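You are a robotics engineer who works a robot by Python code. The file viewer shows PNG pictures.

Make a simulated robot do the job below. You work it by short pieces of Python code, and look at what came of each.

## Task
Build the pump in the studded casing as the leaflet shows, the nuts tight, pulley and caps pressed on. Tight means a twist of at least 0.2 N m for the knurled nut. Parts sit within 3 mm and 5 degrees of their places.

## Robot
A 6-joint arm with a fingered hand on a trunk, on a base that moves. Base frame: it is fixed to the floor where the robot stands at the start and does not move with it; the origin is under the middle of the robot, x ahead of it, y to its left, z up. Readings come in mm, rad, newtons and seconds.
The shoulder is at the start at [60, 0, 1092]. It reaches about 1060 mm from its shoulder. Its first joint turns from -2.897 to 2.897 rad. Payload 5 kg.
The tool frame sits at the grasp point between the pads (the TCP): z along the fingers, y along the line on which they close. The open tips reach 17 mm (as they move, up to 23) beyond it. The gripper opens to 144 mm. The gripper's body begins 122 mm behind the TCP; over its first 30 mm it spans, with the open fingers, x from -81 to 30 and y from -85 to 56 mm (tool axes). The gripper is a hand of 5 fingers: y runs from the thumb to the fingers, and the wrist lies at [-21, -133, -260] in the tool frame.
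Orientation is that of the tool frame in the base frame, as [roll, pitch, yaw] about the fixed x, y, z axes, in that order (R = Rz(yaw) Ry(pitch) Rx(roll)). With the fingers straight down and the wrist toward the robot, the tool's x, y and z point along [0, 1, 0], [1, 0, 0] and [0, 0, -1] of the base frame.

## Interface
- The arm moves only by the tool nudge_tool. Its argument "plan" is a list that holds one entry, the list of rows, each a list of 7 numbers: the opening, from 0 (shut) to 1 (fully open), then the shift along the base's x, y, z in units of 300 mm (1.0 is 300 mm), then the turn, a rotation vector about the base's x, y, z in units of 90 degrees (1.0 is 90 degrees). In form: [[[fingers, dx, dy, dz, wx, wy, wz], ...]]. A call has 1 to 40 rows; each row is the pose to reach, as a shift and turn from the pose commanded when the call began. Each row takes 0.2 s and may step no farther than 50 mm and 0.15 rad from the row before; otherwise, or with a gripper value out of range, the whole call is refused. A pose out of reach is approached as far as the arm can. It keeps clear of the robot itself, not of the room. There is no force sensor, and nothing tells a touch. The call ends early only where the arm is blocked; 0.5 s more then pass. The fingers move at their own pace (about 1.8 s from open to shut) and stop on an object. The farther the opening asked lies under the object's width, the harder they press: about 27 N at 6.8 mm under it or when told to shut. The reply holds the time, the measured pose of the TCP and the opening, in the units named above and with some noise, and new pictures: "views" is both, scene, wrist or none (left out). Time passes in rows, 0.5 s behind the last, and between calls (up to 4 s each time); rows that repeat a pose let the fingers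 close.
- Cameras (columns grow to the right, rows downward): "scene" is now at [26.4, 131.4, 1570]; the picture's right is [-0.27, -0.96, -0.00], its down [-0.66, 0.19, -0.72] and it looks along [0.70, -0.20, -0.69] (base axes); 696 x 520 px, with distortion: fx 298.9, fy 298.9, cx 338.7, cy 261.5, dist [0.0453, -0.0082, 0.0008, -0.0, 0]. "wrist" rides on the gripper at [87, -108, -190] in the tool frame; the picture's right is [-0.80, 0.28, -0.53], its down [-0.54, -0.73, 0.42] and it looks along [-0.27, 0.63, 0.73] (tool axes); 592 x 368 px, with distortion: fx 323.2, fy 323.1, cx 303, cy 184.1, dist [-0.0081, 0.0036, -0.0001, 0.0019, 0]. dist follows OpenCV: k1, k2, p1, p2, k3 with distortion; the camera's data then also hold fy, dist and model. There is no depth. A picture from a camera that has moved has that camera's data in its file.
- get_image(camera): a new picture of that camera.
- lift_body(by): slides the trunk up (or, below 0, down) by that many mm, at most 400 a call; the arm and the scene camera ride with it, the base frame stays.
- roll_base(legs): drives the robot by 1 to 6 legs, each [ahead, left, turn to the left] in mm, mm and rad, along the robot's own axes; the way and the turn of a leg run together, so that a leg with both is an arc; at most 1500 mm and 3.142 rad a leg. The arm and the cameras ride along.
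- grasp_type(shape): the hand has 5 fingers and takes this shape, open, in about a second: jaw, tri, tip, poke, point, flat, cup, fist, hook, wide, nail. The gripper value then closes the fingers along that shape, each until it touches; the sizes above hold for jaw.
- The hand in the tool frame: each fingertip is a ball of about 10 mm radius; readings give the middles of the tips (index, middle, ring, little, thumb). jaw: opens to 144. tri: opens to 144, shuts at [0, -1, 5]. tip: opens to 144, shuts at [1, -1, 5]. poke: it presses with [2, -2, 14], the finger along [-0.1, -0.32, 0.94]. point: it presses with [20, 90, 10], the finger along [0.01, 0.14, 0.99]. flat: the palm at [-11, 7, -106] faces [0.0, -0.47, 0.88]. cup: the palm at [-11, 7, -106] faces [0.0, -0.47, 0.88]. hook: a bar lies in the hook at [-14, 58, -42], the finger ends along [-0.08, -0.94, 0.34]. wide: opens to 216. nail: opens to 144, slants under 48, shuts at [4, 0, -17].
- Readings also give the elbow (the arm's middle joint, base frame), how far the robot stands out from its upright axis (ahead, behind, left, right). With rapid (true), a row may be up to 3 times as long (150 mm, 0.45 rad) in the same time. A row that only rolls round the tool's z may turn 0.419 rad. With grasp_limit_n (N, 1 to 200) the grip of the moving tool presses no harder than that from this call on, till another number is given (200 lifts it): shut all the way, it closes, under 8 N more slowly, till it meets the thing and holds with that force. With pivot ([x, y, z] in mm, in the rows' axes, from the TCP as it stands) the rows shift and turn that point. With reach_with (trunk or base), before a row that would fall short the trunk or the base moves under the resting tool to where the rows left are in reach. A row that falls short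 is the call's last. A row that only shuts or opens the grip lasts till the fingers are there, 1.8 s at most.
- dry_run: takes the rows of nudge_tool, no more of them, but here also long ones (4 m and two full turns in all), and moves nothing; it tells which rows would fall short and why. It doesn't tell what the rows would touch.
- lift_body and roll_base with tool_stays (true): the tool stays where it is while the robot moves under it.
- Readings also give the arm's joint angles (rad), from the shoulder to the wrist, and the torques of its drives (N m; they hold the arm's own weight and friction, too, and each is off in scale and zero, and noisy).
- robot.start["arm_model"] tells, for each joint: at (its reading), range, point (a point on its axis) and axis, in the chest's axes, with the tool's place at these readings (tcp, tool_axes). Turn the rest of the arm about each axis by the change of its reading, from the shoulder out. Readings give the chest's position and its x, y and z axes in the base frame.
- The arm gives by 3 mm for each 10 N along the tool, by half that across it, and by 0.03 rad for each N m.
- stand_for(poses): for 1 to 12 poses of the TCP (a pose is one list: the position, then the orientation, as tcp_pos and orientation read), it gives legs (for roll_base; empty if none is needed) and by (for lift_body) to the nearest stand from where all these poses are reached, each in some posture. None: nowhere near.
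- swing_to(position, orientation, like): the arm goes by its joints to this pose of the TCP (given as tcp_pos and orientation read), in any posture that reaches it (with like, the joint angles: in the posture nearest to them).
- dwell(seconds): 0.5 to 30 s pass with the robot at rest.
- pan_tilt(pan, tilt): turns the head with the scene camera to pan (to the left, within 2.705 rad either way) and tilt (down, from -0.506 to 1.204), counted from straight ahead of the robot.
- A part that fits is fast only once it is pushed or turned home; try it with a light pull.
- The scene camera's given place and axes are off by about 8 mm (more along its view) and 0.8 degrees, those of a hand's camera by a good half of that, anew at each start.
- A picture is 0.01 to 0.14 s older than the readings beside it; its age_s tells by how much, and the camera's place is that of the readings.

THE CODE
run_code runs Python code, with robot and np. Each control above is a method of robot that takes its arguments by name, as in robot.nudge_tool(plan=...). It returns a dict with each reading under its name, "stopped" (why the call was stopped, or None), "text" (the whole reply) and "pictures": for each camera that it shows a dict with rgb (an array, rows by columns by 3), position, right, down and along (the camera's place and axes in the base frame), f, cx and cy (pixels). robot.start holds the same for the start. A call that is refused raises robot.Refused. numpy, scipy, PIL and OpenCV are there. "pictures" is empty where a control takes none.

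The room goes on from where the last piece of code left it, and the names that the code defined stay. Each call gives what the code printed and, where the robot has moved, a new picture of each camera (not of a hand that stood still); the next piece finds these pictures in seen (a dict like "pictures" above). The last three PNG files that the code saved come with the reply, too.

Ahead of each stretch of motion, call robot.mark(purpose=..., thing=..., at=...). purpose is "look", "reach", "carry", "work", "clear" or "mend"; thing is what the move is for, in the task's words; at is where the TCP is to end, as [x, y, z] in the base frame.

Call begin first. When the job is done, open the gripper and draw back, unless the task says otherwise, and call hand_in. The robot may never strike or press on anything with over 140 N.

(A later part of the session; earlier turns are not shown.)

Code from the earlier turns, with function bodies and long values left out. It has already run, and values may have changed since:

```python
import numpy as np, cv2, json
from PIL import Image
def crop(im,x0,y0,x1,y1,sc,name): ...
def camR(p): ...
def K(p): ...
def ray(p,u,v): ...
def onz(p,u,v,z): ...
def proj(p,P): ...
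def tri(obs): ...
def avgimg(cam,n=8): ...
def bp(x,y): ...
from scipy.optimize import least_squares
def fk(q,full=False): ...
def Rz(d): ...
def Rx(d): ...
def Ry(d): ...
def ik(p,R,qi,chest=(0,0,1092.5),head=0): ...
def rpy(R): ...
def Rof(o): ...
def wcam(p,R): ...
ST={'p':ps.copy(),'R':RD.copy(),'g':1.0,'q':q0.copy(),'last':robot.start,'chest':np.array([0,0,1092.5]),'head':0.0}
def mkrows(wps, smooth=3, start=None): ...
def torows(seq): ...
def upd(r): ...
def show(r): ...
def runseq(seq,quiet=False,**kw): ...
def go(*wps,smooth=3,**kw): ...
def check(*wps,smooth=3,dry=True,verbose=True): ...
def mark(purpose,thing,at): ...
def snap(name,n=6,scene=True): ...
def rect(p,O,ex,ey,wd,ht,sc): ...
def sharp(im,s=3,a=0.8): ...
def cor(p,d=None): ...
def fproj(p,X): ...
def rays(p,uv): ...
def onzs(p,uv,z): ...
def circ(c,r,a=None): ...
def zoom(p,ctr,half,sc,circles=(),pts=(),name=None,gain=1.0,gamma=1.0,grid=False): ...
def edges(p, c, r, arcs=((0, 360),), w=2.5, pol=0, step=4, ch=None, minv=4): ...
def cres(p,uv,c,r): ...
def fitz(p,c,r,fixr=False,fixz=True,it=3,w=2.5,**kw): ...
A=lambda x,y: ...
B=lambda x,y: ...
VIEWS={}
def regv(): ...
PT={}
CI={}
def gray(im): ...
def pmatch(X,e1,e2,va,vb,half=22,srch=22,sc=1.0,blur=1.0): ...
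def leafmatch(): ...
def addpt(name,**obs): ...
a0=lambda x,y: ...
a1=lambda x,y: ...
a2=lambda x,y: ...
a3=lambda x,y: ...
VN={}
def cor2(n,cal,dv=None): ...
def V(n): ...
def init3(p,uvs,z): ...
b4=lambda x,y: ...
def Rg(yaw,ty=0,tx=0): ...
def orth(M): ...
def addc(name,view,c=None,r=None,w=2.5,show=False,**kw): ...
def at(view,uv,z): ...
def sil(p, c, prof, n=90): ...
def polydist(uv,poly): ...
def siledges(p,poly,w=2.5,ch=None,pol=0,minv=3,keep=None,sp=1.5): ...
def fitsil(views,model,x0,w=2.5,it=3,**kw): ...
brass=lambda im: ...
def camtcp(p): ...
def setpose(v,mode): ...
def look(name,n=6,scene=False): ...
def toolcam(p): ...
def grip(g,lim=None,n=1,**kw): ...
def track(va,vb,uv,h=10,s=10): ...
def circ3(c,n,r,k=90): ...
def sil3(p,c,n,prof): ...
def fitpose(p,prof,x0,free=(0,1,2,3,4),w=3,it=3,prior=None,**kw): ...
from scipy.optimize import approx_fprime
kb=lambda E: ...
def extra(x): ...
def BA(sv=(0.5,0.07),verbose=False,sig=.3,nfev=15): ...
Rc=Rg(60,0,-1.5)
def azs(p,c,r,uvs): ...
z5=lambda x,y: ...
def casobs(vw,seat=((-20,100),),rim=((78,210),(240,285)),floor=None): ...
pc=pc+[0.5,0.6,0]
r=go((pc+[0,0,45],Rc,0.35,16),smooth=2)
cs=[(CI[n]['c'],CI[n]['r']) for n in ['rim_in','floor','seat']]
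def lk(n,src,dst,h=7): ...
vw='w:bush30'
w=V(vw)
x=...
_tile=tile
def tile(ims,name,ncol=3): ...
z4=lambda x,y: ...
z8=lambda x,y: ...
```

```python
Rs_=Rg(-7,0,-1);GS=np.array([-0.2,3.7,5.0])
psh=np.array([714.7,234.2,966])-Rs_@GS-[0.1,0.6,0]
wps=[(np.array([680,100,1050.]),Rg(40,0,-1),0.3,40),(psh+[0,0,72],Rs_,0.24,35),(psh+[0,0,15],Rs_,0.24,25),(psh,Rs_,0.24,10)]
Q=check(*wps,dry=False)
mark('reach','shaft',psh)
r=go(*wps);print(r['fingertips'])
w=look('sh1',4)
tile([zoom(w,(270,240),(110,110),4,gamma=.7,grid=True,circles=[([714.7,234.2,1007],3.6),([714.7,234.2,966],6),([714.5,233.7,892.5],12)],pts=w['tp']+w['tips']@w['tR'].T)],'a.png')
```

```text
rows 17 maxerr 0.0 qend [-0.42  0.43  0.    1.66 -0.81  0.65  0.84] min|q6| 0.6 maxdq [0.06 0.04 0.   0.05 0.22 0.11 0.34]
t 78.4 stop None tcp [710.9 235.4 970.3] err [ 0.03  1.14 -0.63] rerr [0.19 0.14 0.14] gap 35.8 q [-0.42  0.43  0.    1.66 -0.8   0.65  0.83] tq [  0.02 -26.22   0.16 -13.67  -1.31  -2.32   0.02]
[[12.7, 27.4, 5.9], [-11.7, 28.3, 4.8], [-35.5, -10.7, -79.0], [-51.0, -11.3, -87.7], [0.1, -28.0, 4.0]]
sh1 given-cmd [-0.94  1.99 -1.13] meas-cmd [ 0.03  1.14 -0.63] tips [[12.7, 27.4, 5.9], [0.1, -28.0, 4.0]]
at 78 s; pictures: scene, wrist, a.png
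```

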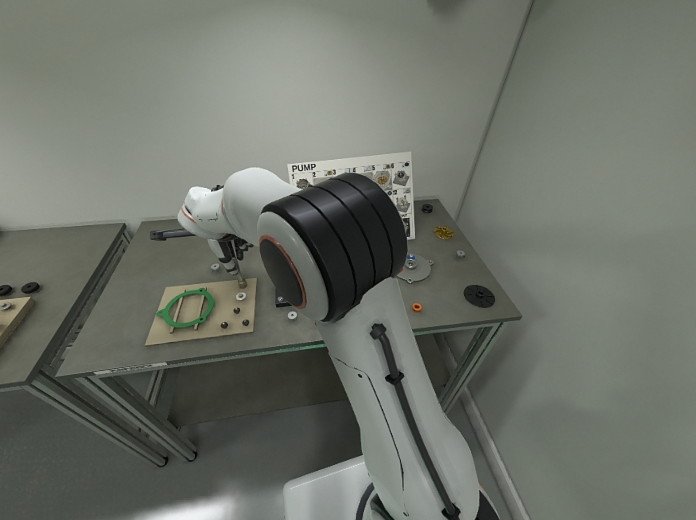

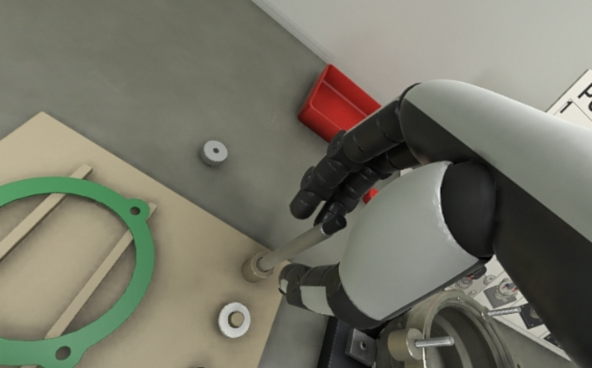

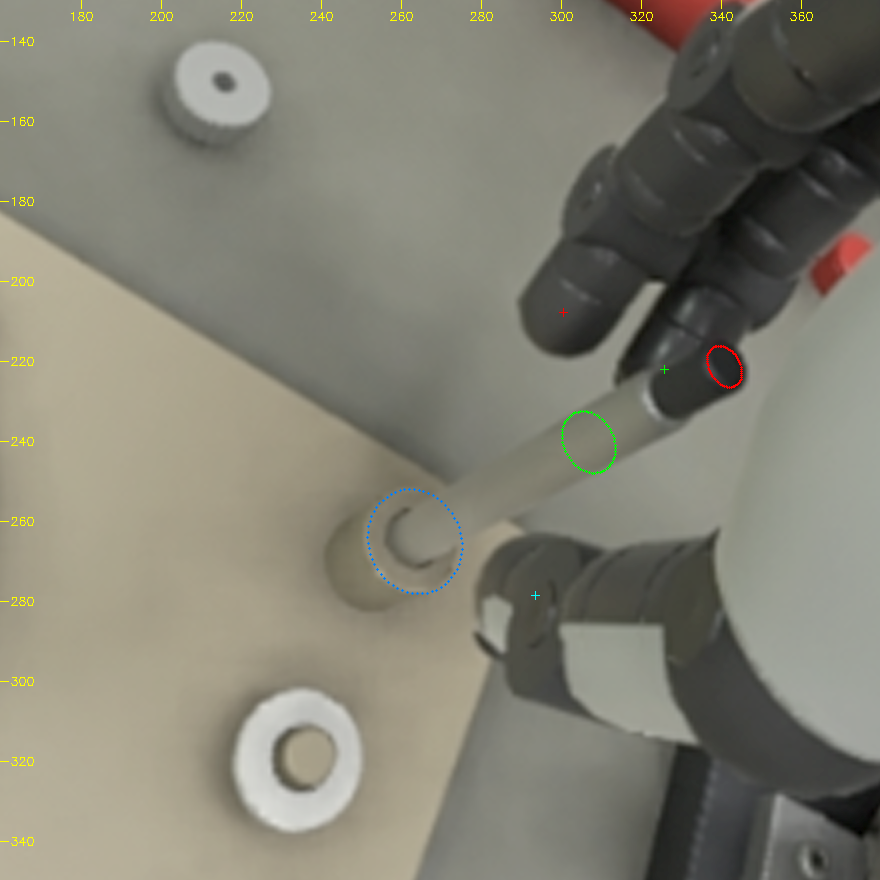

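```python
r=grip(0.0,12,n=3);print(r['fingertips'])
w=look('sh2',4)
tile([zoom(w,(295,245),(60,50),9,gamma=.7,grid=True,circles=[([714.7,234.2,1007],3.6),([714.7,234.2,966],6),([714.5,233.7,892.5],12)],pts=w['tp']+w['tips']@w['tR'].T)],'a.png')
```

```text
t 80.9 stop None tcp [711.1 235.3 970.3] err [ 0.23  1.04 -0.63] rerr [0.07 0.1  0.14] gap 1.3 q [-0.42  0.43  0.    1.66 -0.8   0.65  0.84] tq [  0.02 -26.31   0.24 -14.49  -1.21  -2.24   0.02]
[[12.4, 6.3, 5.8], [-12.0, 7.7, 5.2], [-34.6, -9.0, -89.7], [-51.9, -8.9, -97.5], [0.7, -13.0, 2.9]]
sh2 given-cmd [-0.82  1.91 -1.16] meas-cmd [ 0.23  1.04 -0.63] tips [[12.4, 6.3, 5.8], [0.7, -13.0, 2.9]]
at 81 s; pictures: scene, wrist, a.png
```

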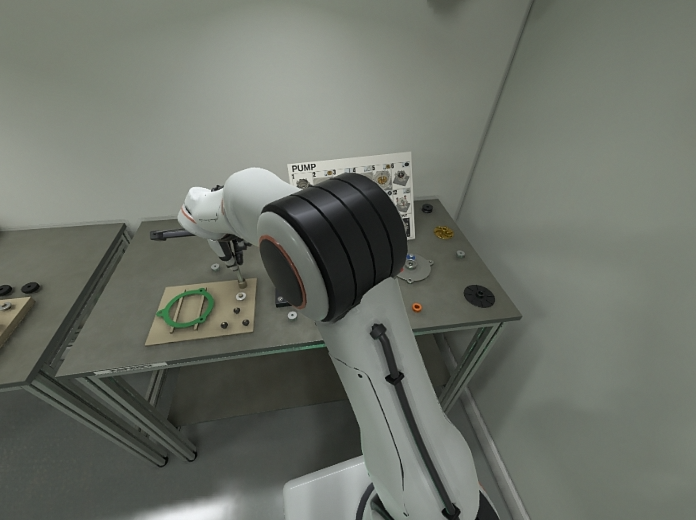

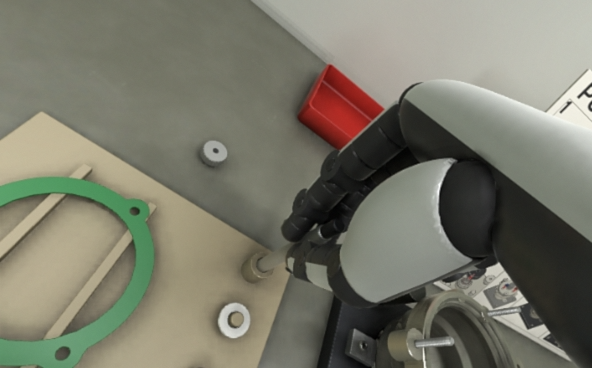

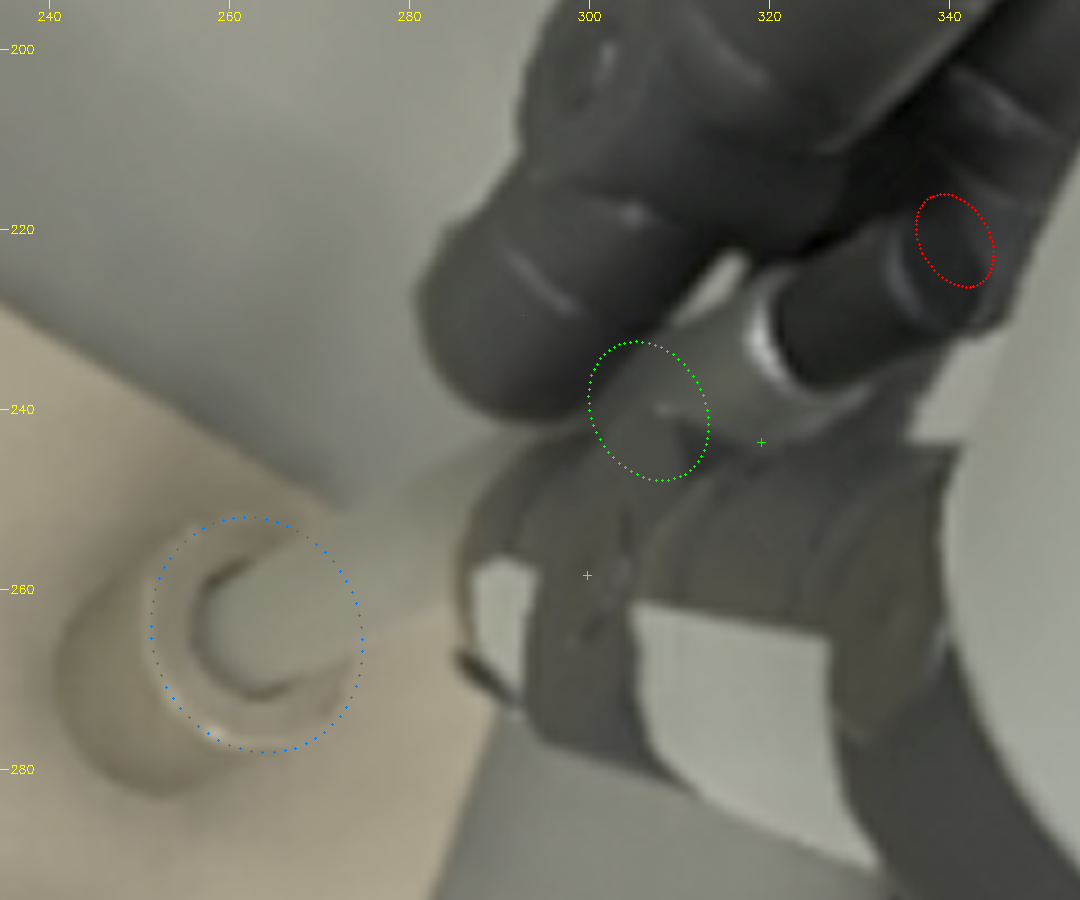

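```python
mark('carry','shaft',[655,50,1025])
r=go((psh+[0,0,12],None,0,6),(psh+[0,0,50],None,0,14),smooth=2);print(r['fingertips'])
w=look('sh3',6,scene=True)
def lineimg(p,A_,B_): return [A_+(B_-A_)*t for t in np.linspace(0,1,5)]
b0=np.array([714.3,234.2,916]);t0=np.array([712.5,234.4,1057])
tile([zoom(w,(290,250),(60,45),9,gamma=.7,grid=True,circles=[(b0,6),(t0,3.6)]),zoom(V('s:sh3'),b0+[0,0,30],(25,28),14,gamma=.8,circles=[(b0,6)],grid=True)],'a.png')
```

```text
t 82.7 stop None tcp [ 711.   235.5 1020.2] err [ 0.13  1.24 -0.73] rerr [0.19 0.14 0.14] gap 1.3 q [-0.42  0.38  0.    1.6  -0.74  0.75  0.7 ] tq [  0.29 -25.9    0.19 -14.8   -1.26  -2.57   0.02]
[[12.4, 6.3, 5.8], [-12.0, 7.7, 5.2], [-36.3, -6.2, -93.3], [-51.8, -8.5, -100.1], [0.7, -13.0, 2.9]]
sh3 given-cmd [-1.92  0.79 -0.2 ] meas-cmd [ 0.13  1.24 -0.73] tips [[12.4, 6.3, 5.8], [0.7, -13.0, 2.9]]
at 83 s; pictures: scene, wrist, a.png
```

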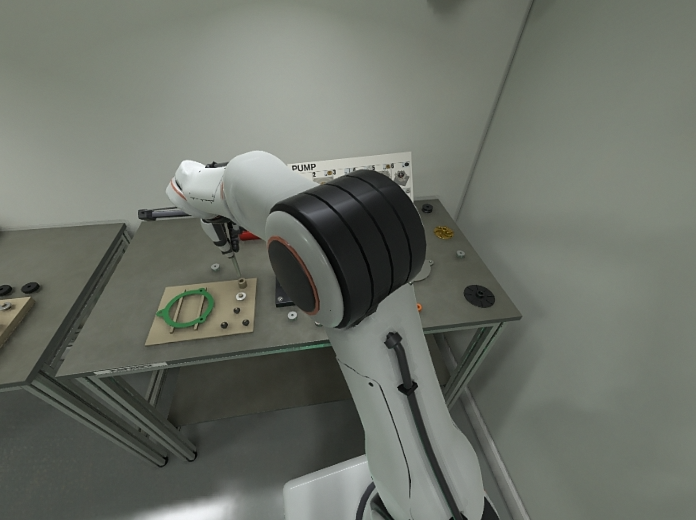

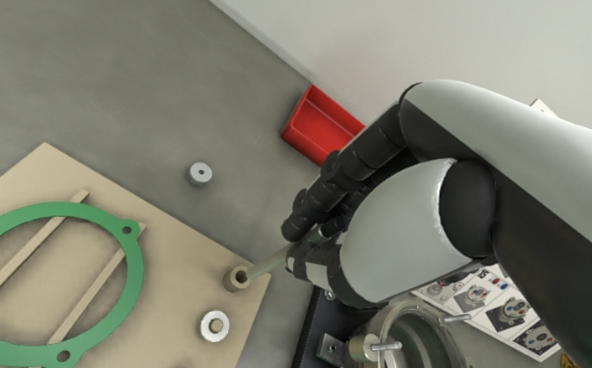

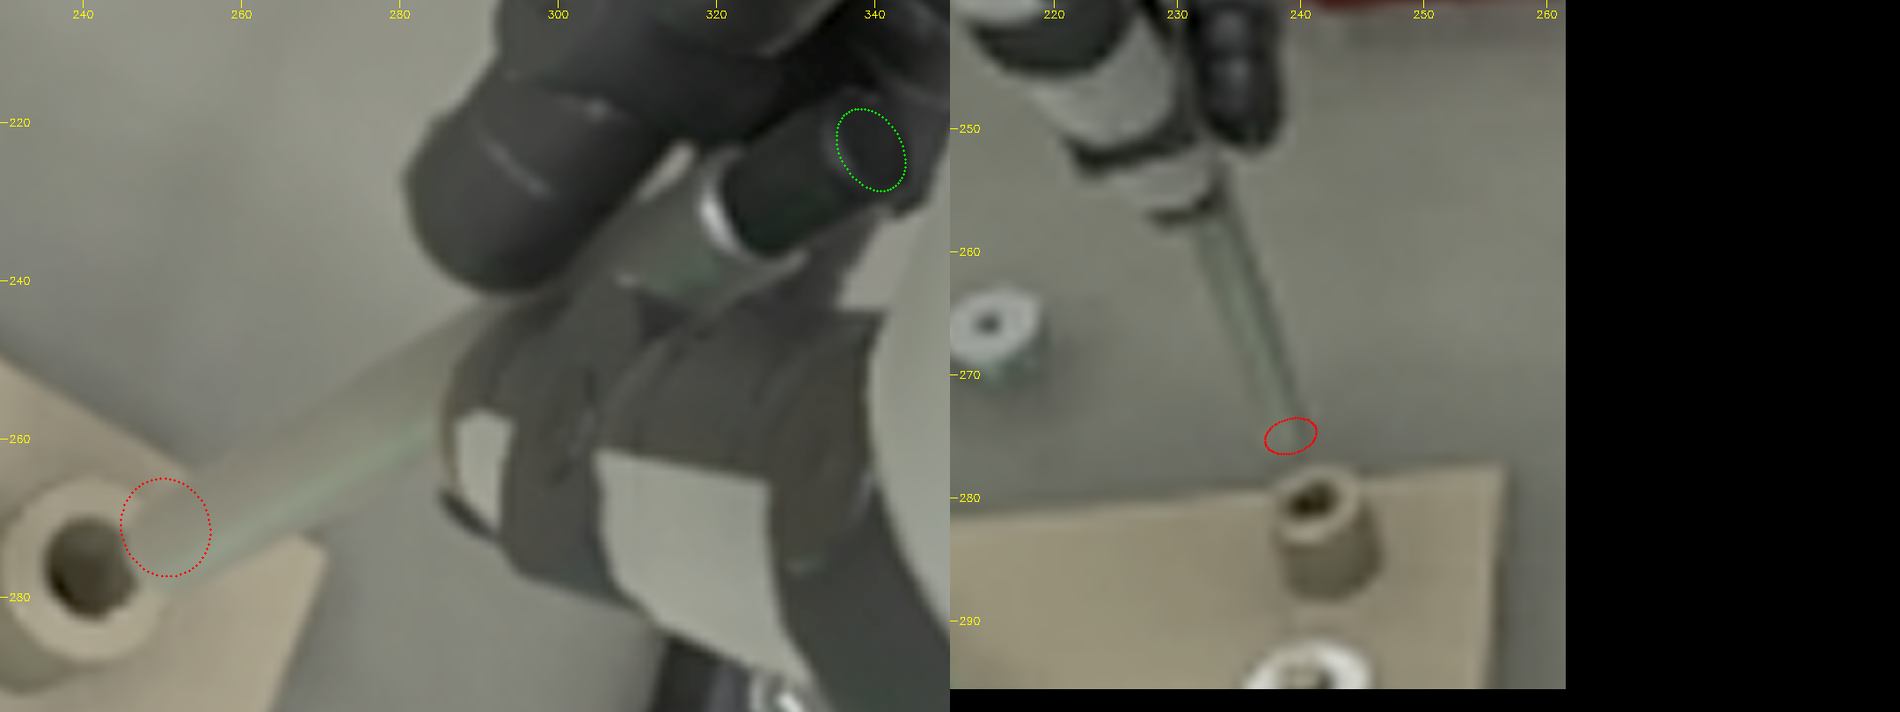

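```python
SB=w['tR'].T@(b0+[-0.9,-0.6,0]-w['tp']);print(SB)
pt=np.array([656.3,50.4,934])-Rs_@SB
wps=[(np.array([708,228,1122.]),None,0,35),(pt+[0,0,85],None,0,42),(pt+[0,0,20],None,0,28),(pt,None,0,10)]
Q=check(*wps,dry=False)
mark('carry','shaft',pt)
r=go(*wps);print(r['fingertips'])
w=look('sh4',8,scene=True)
cs=[(CI[n]['c'],CI[n]['r']) for n in ['rim_in','floor','seat']]
tile([zoom(w,(255,275),(85,80),6,gamma=.7,grid=True,circles=cs+[(w['tp']+w['tR']@SB,6),([656.3,50.4,908],6)]),zoom(V('s:sh4'),(300,258),(32,36),13,gamma=.8,circles=[(w['tp']+w['tR']@SB,6)],grid=True)],'a.png')
```

```text
[ -1.33   1.63 104.57]
rows 15 maxerr 0.0 qend [-0.1   0.08  0.    1.94 -0.44  0.56  0.3 ] min|q6| 0.56 maxdq [0.07 0.06 0.   0.08 0.06 0.08 0.08]
t 85.9 stop None tcp [ 652.5   53.4 1038.8] err [-0.54  1.26  0.27] rerr [-0.09  0.18 -0.38] gap 1.3 q [-0.11  0.09  0.    1.94 -0.45  0.57  0.31] tq [  0.14 -20.28   0.4  -14.67  -0.67  -3.24   0.06]
[[12.4, 6.3, 5.8], [-12.2, 6.7, 4.9], [-36.3, -6.2, -93.3], [-51.8, -8.5, -100.1], [0.9, -12.9, 3.3]]
sh4 given-cmd [ 0.01  0.3  -0.  ] meas-cmd [-0.54  1.26  0.27] tips [[12.4, 6.3, 5.8], [0.9, -12.9, 3.3]]
at 86 s; pictures: scene, wrist, a.png
```

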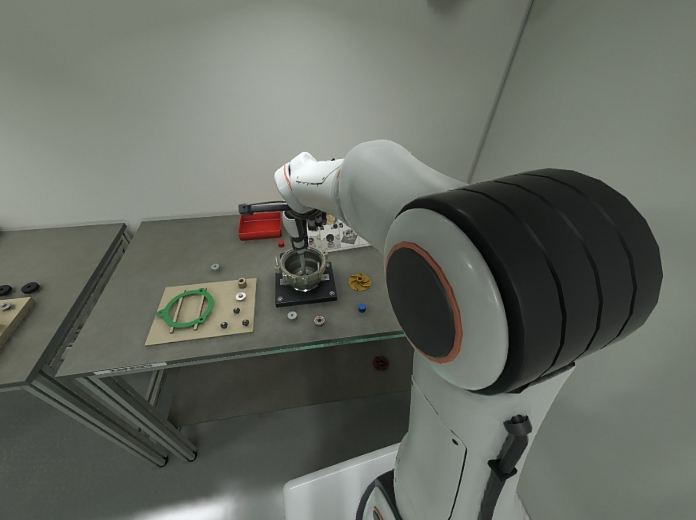

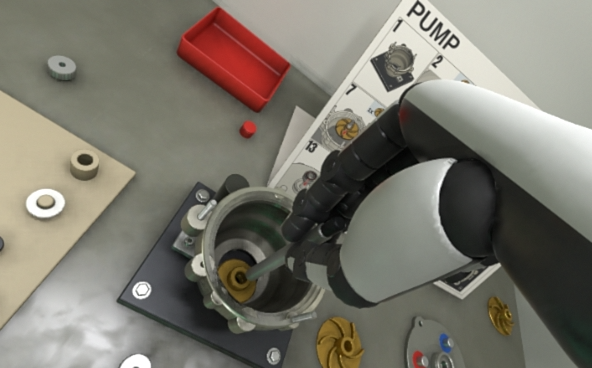

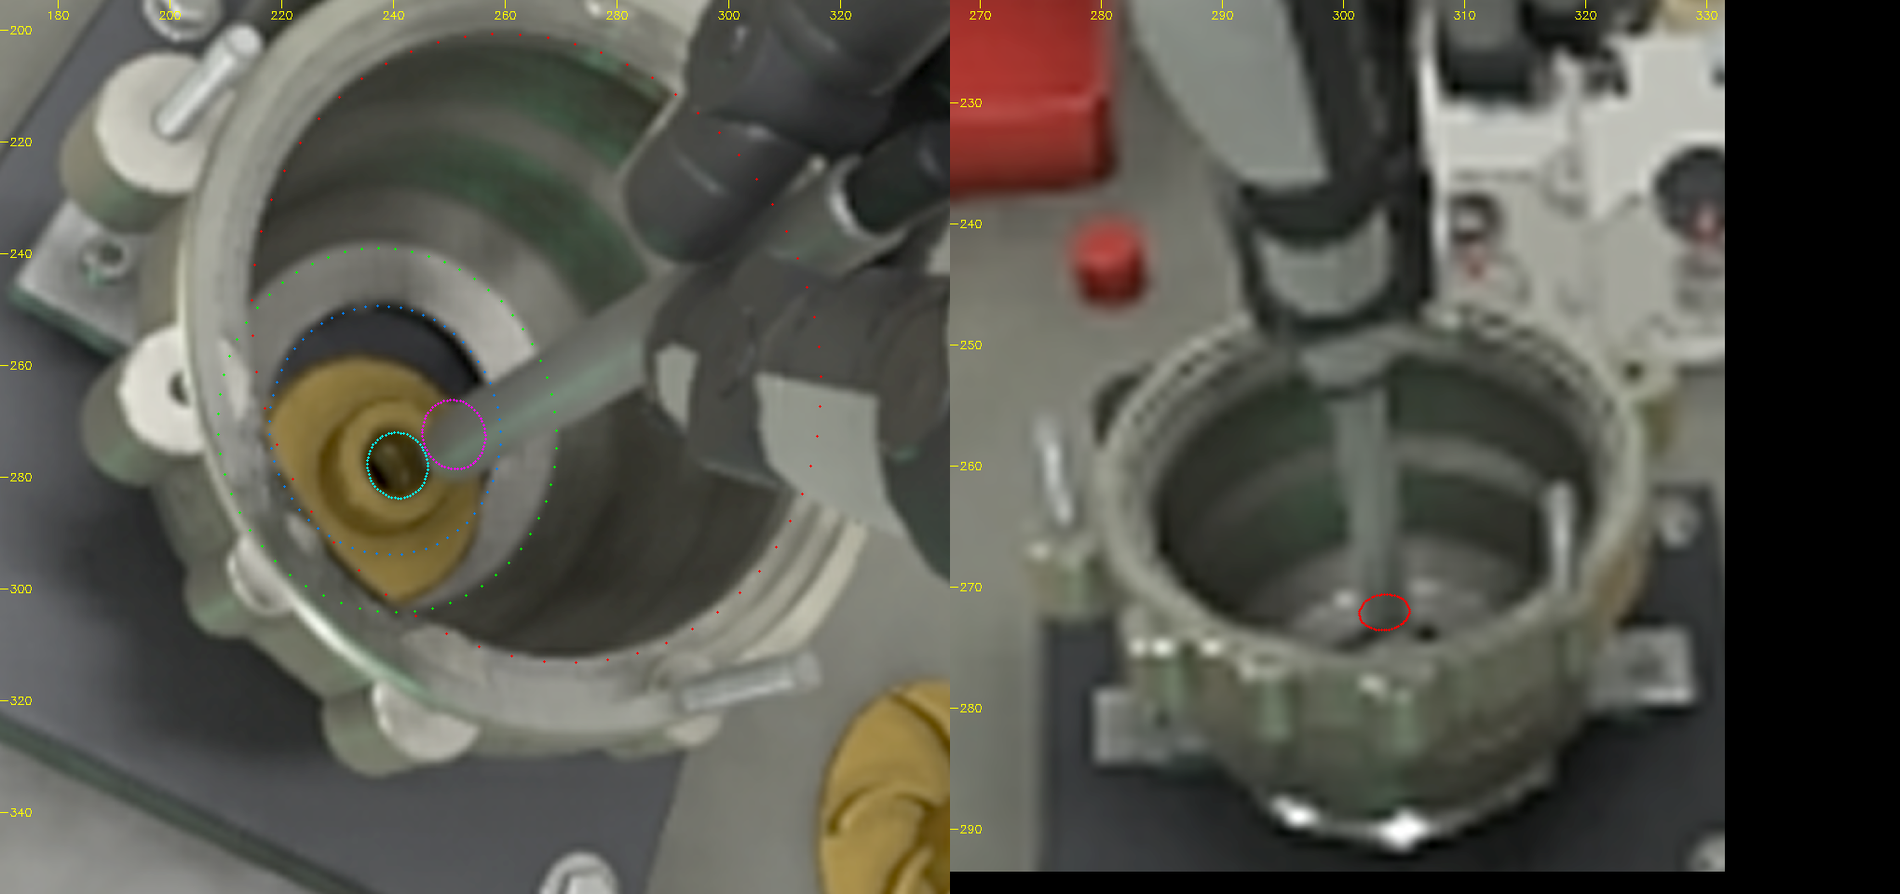

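```python
vw='w:sh4'
casobs(vw,seat=((-50,40),),floor=((-70,50),),rim=((5,250),))
tile([zoom(w,PT[n]['X'],14,10,pts=[PT[n]['X']],grid=True,gamma=1.3) for n in ['studL','boltFL','boltFR','nutL','boardc','imp1','red']]+[zoom(w,(311,314),14,10,grid=True),zoom(V('w:bush30'),(240,303),14,10,grid=True),zoom(w,(247,275),14,10,grid=True,gamma=.7)],'a.png',5)
```

```text
seat w:sh4 [669.32  49.86 890.29] 24.61 30 0.06
floor w:sh4 [669.62  49.46 893.52] 35.56 32 0.01
rim_in w:sh4 [669.59  49.3  962.56] 53.23 68 0.13
at 86 s; pictures: a.png
```

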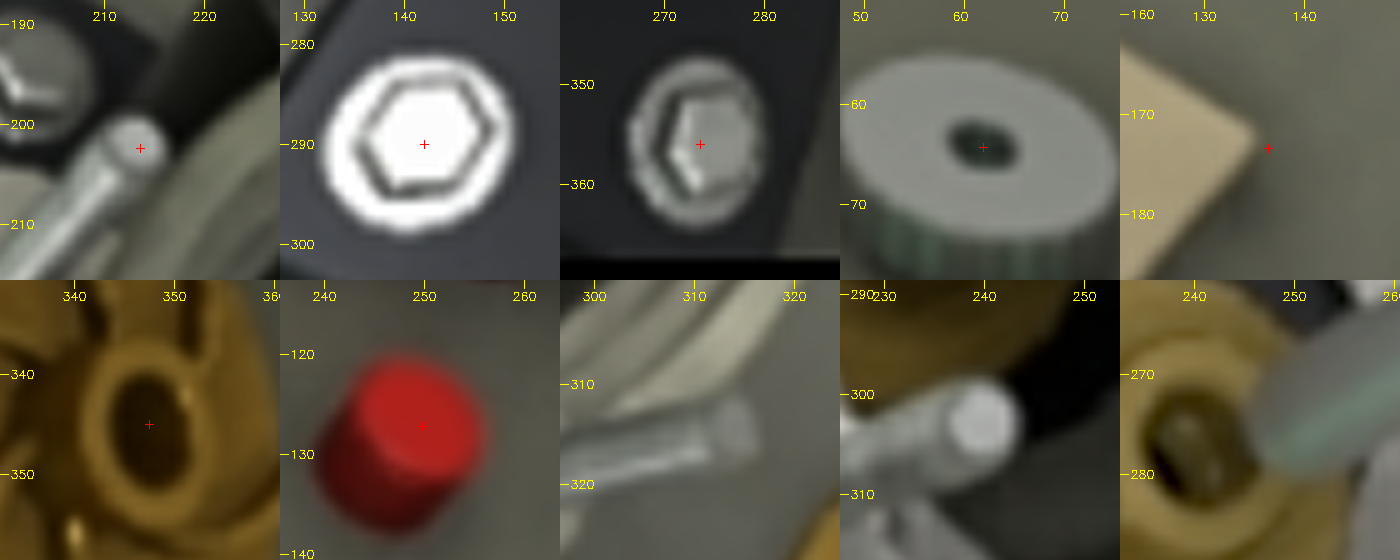

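```python
addpt('studL',w_sh4=(213.1,202));addpt('boltFL',w_sh4=(142.6,288.8));addpt('boltFR',w_sh4=(274.6,355.3));addpt('boardc',w_sh4=(135.3,172.3));addpt('imp1',w_sh4=(347.6,345.9));addpt('red',w_sh4=(249.6,126.3))
addpt('studF',w_sh4=(313.9,314.2),w_bush30=(239.8,302.8),w_bush27=z5(654,849))
addc('bore','w:bush30',at('w:bush30',(235,275),908),6,pol=1,step=8);addc('bore',vw,at(vw,(240.5,278),908),6,pol=1,step=8,arcs=((30,250),))
BA(verbose=['seat','rim_in','bore']);w=V(vw);print(VN[vw])
for n in ['studL','studF','studB','imp1']: print(n,PT[n]['X'],PT[n]['sd'])
cc=np.mean([CI[n]['c'][:2] for n in ['rim_in','floor','seat']],0);print(cc)
def shaftfit(w,b,t,keep,ch=None,pol=0,show=True):
    L=np.linalg.norm(t-b)
    S=lambda y:sil3(w,np.r_[y[:2],b[2]],t+np.r_[y[2:4],0]-np.r_[y[:2],b[2]],[(5,0),(6,1),(6,L-15)])
    y=np.r_[b[:2],0,0]
    for i in range(3):
        E=siledges(w,S(y),w=3 if i==0 else 1.5,keep=keep,ch=ch,pol=pol,sp=1)
        fn=lambda y:np.r_[polydist(E,S(y)),y[2:4]/1.0]
        s=least_squares(fn,y,loss='cauchy',f_scale=.4,jac=lambda y:approx_fprime(y,fn,1e-3));y=s.x
    print('shaft end',y,np.median(np.abs(s.fun)),len(E));return np.r_[y[:2],b[2]],E
ST_=V('w:sh3')['tR'].T@(t0+[-.3,0,0]-V('w:sh3')['tp'])
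b,E=shaftfit(w,w['tp']+w['tR']@SB+[-1.5,0,0],w['tp']+w['tR']@ST_,lambda E:E[:,0]<284)
SB=w['tR'].T@(b-w['tp']);print(SB,ST_)
tile([zoom(w,(262,270),(32,26),16,gamma=.7,pts=E,circles=[(CI['bore']['c'],6)]),zoom(V('s:sh4'),(302,264),(14,16),26,gamma=.8,circles=[(b,6),(b+[0,0,40],6)],grid=True)],'a.png')
```

```text
bore w:bush30 [656.02  50.35 908.  ] 5.99 41 0.23
bore w:sh4 [657.22  50.55 908.  ] 6.92 28 0.06
cost 225.9 1869 w [-4.53  4.55 -6.8   0.35 -0.17 -0.05] [0.43 0.41 0.59 0.06 0.06 0.06] cam in tool [  90.74 -117.17 -189.87] 
s [ 6.43 -4.49 16.39  0.09 -0.35 -0.18]
rim_in [669.56  48.42 962.08] 53.32 [0.45 0.34 0.71 0.1 ] [0.09, 0.09, 0.11, 0.09, 0.1]
seat [669.44  48.5  889.54] 24.36 [0.48 0.36 0.84 0.08] [0.1, 0.1, 0.11, 0.06, 0.1]
bore [656.31  50.15 907.89] 6.41 [0.49 0.37 0.87 0.09] [0.49, 0.25]
[ 0.21  0.14  0.01  0.08 -0.01  0.03]
studL [671.89 120.58 999.69] [0.47 0.39 0.71]
studF [ 617.79   13.3  1000.16] [0.48 0.38 0.79]
studB [728.05  17.71 994.98] [2.21 0.99 4.27]
imp1 [ 633.97 -117.82  881.97] [0.71 0.64 0.98]
[669.49  48.45]
shaft end [653.11  50.07   0.07   0.43] 0.1394230771393623 89
[ -2.54  -0.96 104.53] [ -0.35   2.47 -36.43]
at 86 s; pictures: a.png
```

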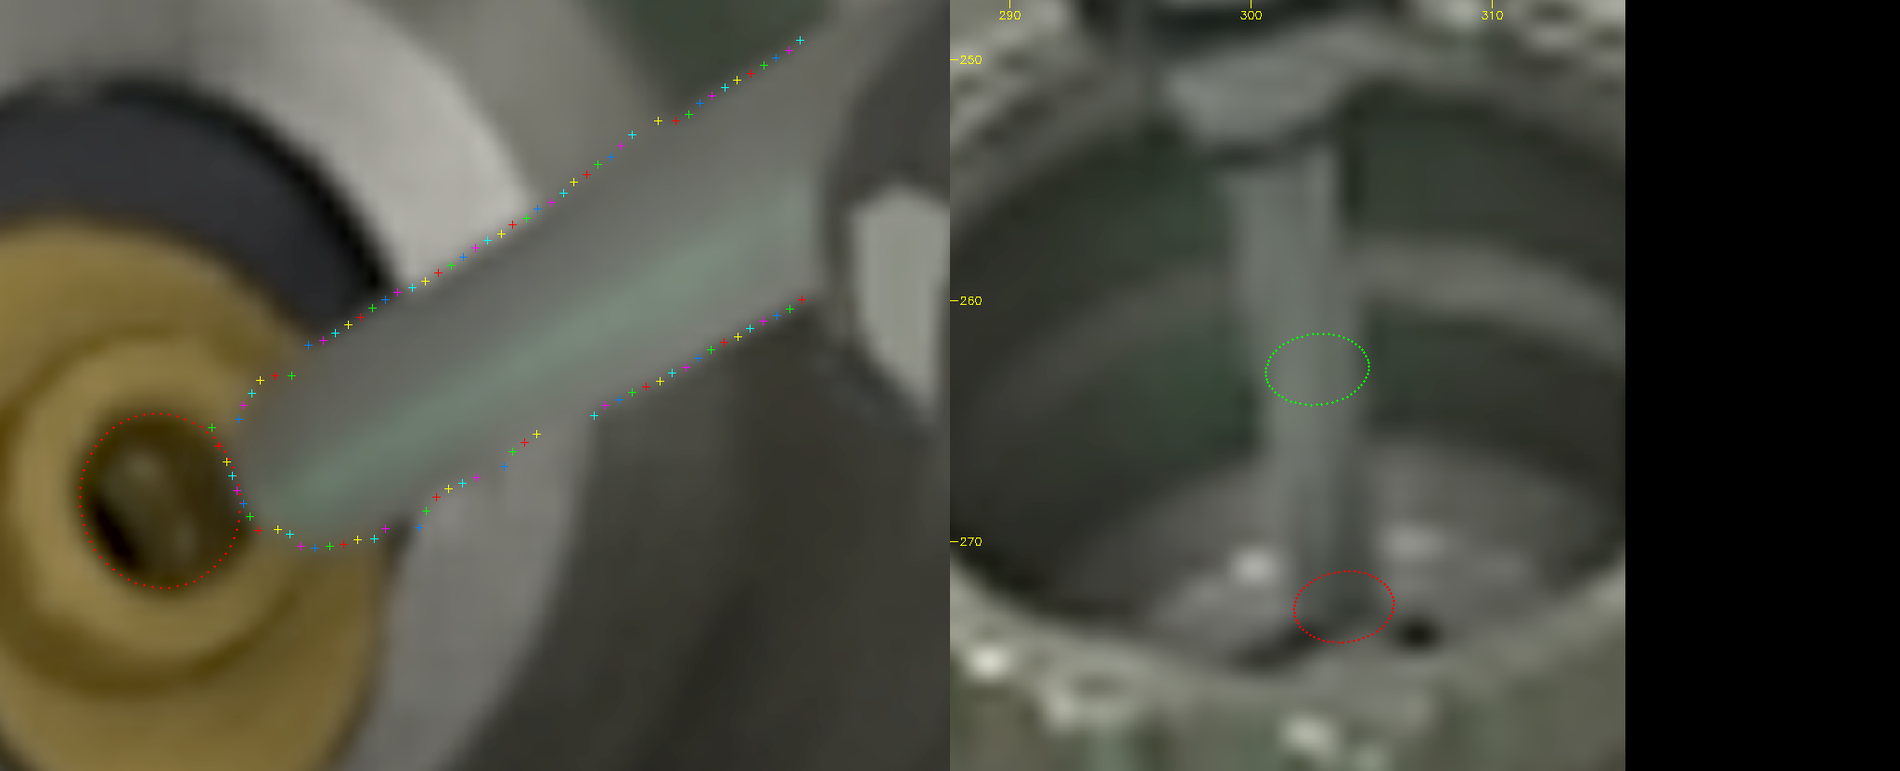

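```python
CI['bore']['use']=False
pt=ST['p']+np.array([656.3,50.0,911.5])-b
mark('mend','bush',pt)
r=go((pt+[0,0,6],None,0,10),(pt,None,0,4),smooth=2)
w=look('sh5',6);vw='w:sh5'
for n,h in [('studL',5),('boltFL',7),('studF',5),('boardc',7),('red',9)]: lk(n,'w:sh4',vw,h)
casobs(vw,seat=((-50,40),),floor=((-70,50),),rim=((5,250),));BA();w=V(vw)
b,E=shaftfit(w,w['tp']+w['tR']@SB,w['tp']+w['tR']@ST_,lambda E:(E[:,0]<284));print(b)
zoom(w,(258,270),(32,28),16,gamma=.7,circles=[(CI['bore']['c'],6.3),(b,5.5),(CI['bore']['c'],11)],name='a.png');
```

```text
t 87.1 stop None tcp [ 656.    52.3 1015.8] err [-0.23  0.23 -0.11] rerr [-0.21  0.19 -0.27] gap 1.3 q [-0.11  0.12  0.    1.96 -0.47  0.51  0.36] tq [  0.23 -20.53   0.01 -14.59  -0.66  -3.21   0.06]
sh5 given-cmd [ 0.41 -0.75  0.83] meas-cmd [-0.23  0.23 -0.11] tips [[12.4, 6.3, 5.8], [0.9, -12.9, 3.3]]
studL [-0.  -0.2]; boltFL [ 0.5 -0.4]; studF [-0.8 -0.7]; boardc [ 0.3 -0.3]; red [-0.2  0. ]; seat w:sh5 [670.1   48.53 889.54] 23.96 29 0.02
floor w:sh5 [669.96  48.57 892.95] 35.43 32 0.01
rim_in w:sh5 [669.66  48.53 962.08] 53.22 68 0.12
cost 218.1 1915 w [-4.56  4.6  -6.75  0.35 -0.18 -0.04] [0.41 0.39 0.56 0.06 0.06 0.06] cam in tool [  90.73 -117.18 -189.81] 
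s [ 6.41 -4.45 16.48  0.08 -0.35 -0.18]
shaft end [654.44  52.01   0.1    0.12] 0.13267543327568632 99
[654.44  52.01 911.58]
at 87 s; pictures: scene, wrist, a.png
```

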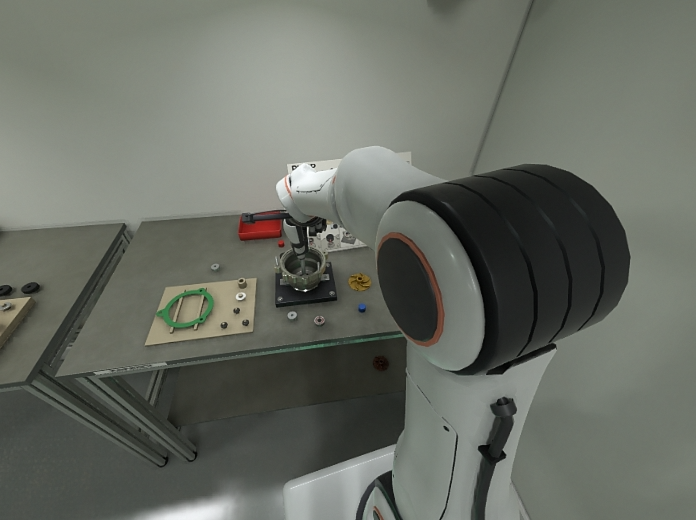

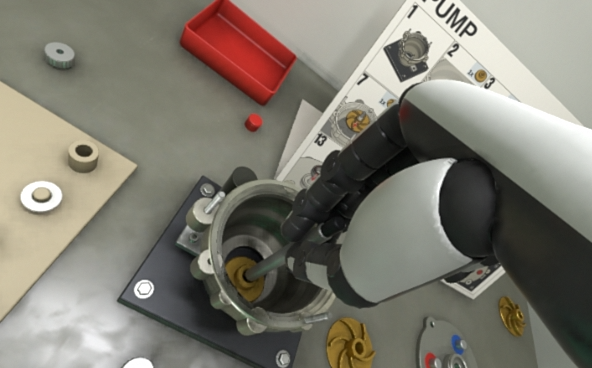

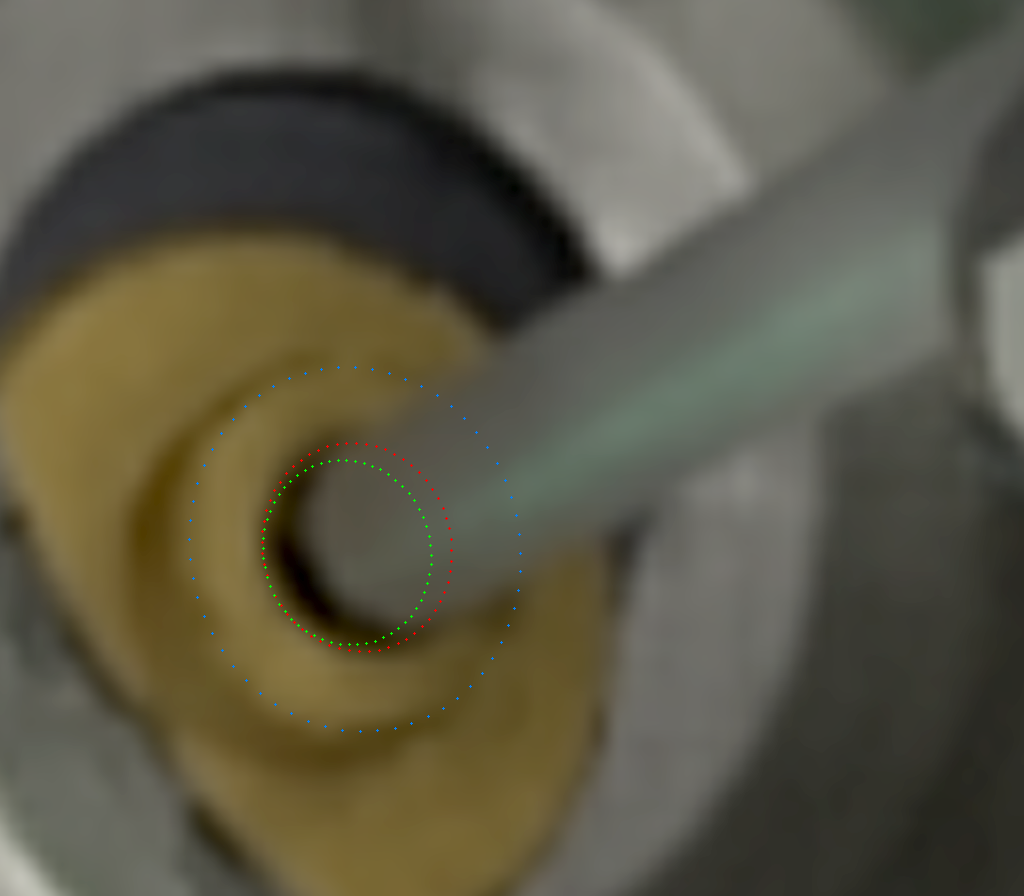

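```python
e0=np.array([656.3,50.2,911.5]);p0_=ST['p'].copy()
def shp(x,y,z): return p0_+np.array([x,y,z])-e0
mark('work','bush',shp(670.5,48.5,899))
r=go((shp(655.9,50.2,904),None,0,3),(shp(663,49.3,901),None,0,2),(shp(670.5,48.5,899.5),None,0,2),smooth=2);print(r['fingertips'])
w=look('sh6',6);vw='w:sh6'
cc=np.mean([CI[n]['c'][:2] for n in ['rim_in','floor','seat']],0)
zoom(w,(262,268),(40,36),13,gamma=.7,circles=[([*cc,899],11.5),(w['tp']+w['tR']@SB,5.5),(CI['seat']['c'],24.3)],name='a.png');
```

```text
t 89.8 stop None tcp [ 670.8   50.9 1004. ] err [0.37 0.53 0.09] rerr [-0.21  0.19 -0.38] gap 1.3 q [-0.1   0.17  0.    1.93 -0.47  0.49  0.38] tq [ -0.09 -20.95   0.26 -14.56  -0.6   -3.04   0.02]
[[12.4, 6.3, 5.8], [-12.2, 6.7, 4.9], [-36.3, -6.2, -93.3], [-51.8, -8.5, -100.1], [0.9, -12.9, 3.3]]
sh6 given-cmd [ 0.04  1.52 -0.49] meas-cmd [0.37 0.53 0.09] tips [[12.4, 6.3, 5.8], [0.9, -12.9, 3.3]]
at 90 s; pictures: scene, wrist, a.png
```

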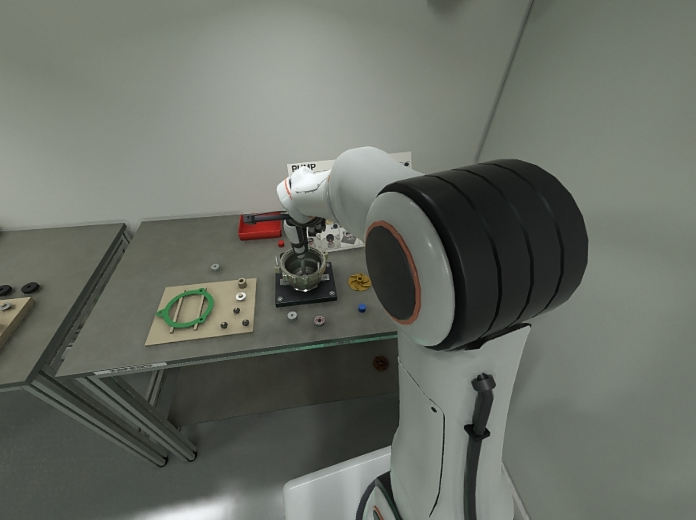

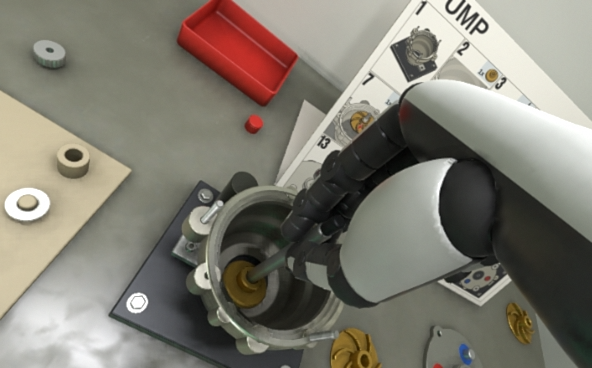

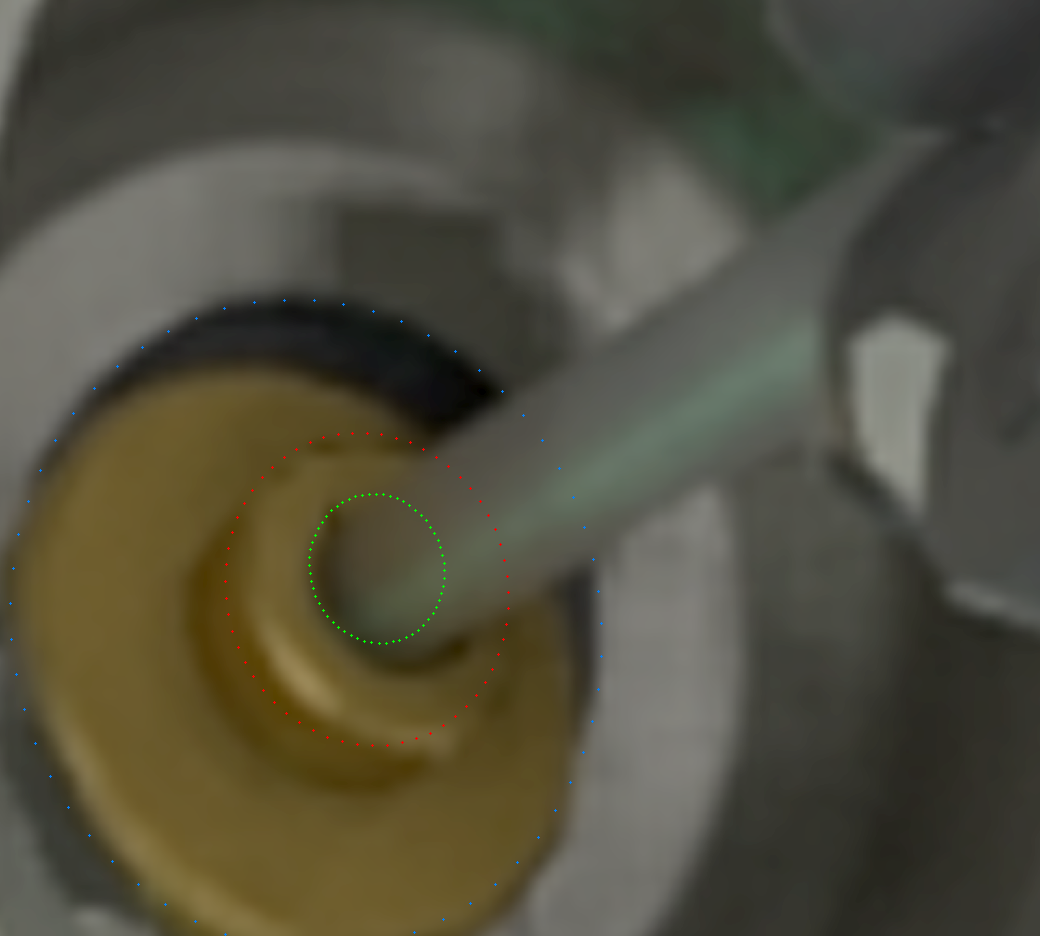

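```python
for n,h in [('studL',5),('boltFL',7),('studF',5),('boardc',7),('red',9)]: lk(n,'w:sh5',vw,h)
casobs(vw,seat=((-30,40),),floor=((-70,50),),rim=((5,250),));BA();w=V(vw)
cc=np.mean([CI[n]['c'][:2] for n in ['rim_in','floor','seat']],0)
x,E=fitpose(w,[(23,0),(23.9,1),(23.9,5.5)],[*(cc+[-4,0]),886,11,0],free=(0,1,2,3,4),ch=[1,0,-1],pol=-1,w=4,keep=lambda E:~((E[:,0]>252)&(E[:,1]<280)),prior=lambda x:[(x[2]-886)/2,(x[3]-11)/4,x[4]/4]);print(x[:2]-cc)
zoom(w,(246,282),(38,38),13,gamma=.65,circles=[(CI['seat']['c'],24.3)],pts=E,name='a.png');
```

```text
studL [-0.5 -0.5]; boltFL [ 0.  -0.7]; studF [-1.2 -0.7]; boardc [-0.1 -0.2]; red [-0.4  0.2]; seat w:sh6 [669.72  48.9  889.75] 24.3 22 0.03
floor w:sh6 [670.29  48.78 893.  ] 35.06 26 0.12
rim_in w:sh6 [669.43  48.95 962.15] 53.15 66 0.12
cost 230.6 1988 w [-4.62  4.58 -6.69  0.35 -0.19 -0.03] [0.4  0.38 0.54 0.05 0.06 0.06] cam in tool [  90.77 -117.15 -189.73] 
s [ 6.23 -4.4  16.52  0.08 -0.36 -0.17]
pose [666.33  46.33 881.65  18.64  -6.97] n 77 med 0.25
[-3.29 -2.09]
at 90 s; pictures: a.png
```

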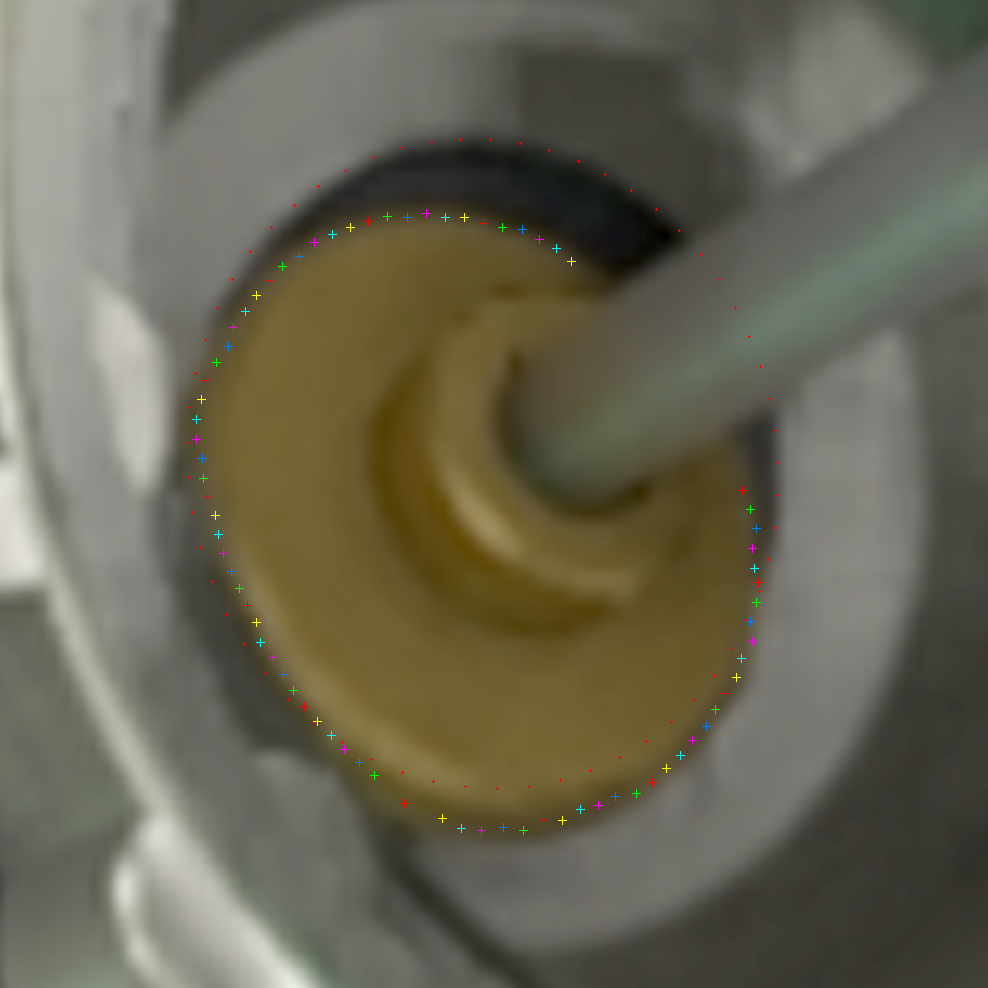

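```python
r=go((shp(670.5,48.5,896.5),None,0,2),(shp(675,48.5,895.5),None,0,1.5),smooth=2);print(r['fingertips'])
w=look('sh7',6);vw='w:sh7'
zoom(w,(246,282),(38,38),13,gamma=.65,circles=[(CI['seat']['c'],24.3),(w['tp']+w['tR']@SB,5.5)],name='a.png');
```

```text
t 91.4 stop None tcp [ 675.    49.8 1000.8] err [ 0.07 -0.57  0.89] rerr [-0.21  0.19 -0.38] gap 1.3 q [-0.1   0.18  0.    1.92 -0.47  0.48  0.38] tq [  0.5  -21.63   0.21 -14.31  -0.47  -3.27   0.03]
[[12.4, 6.3, 5.8], [-12.2, 6.7, 4.9], [-36.3, -6.2, -93.3], [-51.8, -8.5, -100.1], [0.9, -12.9, 3.3]]
sh7 given-cmd [ 0.89 -0.03  1.2 ] meas-cmd [ 0.07 -0.57  0.89] tips [[12.4, 6.3, 5.8], [0.9, -12.9, 3.3]]
at 91 s; pictures: scene, wrist, a.png
```

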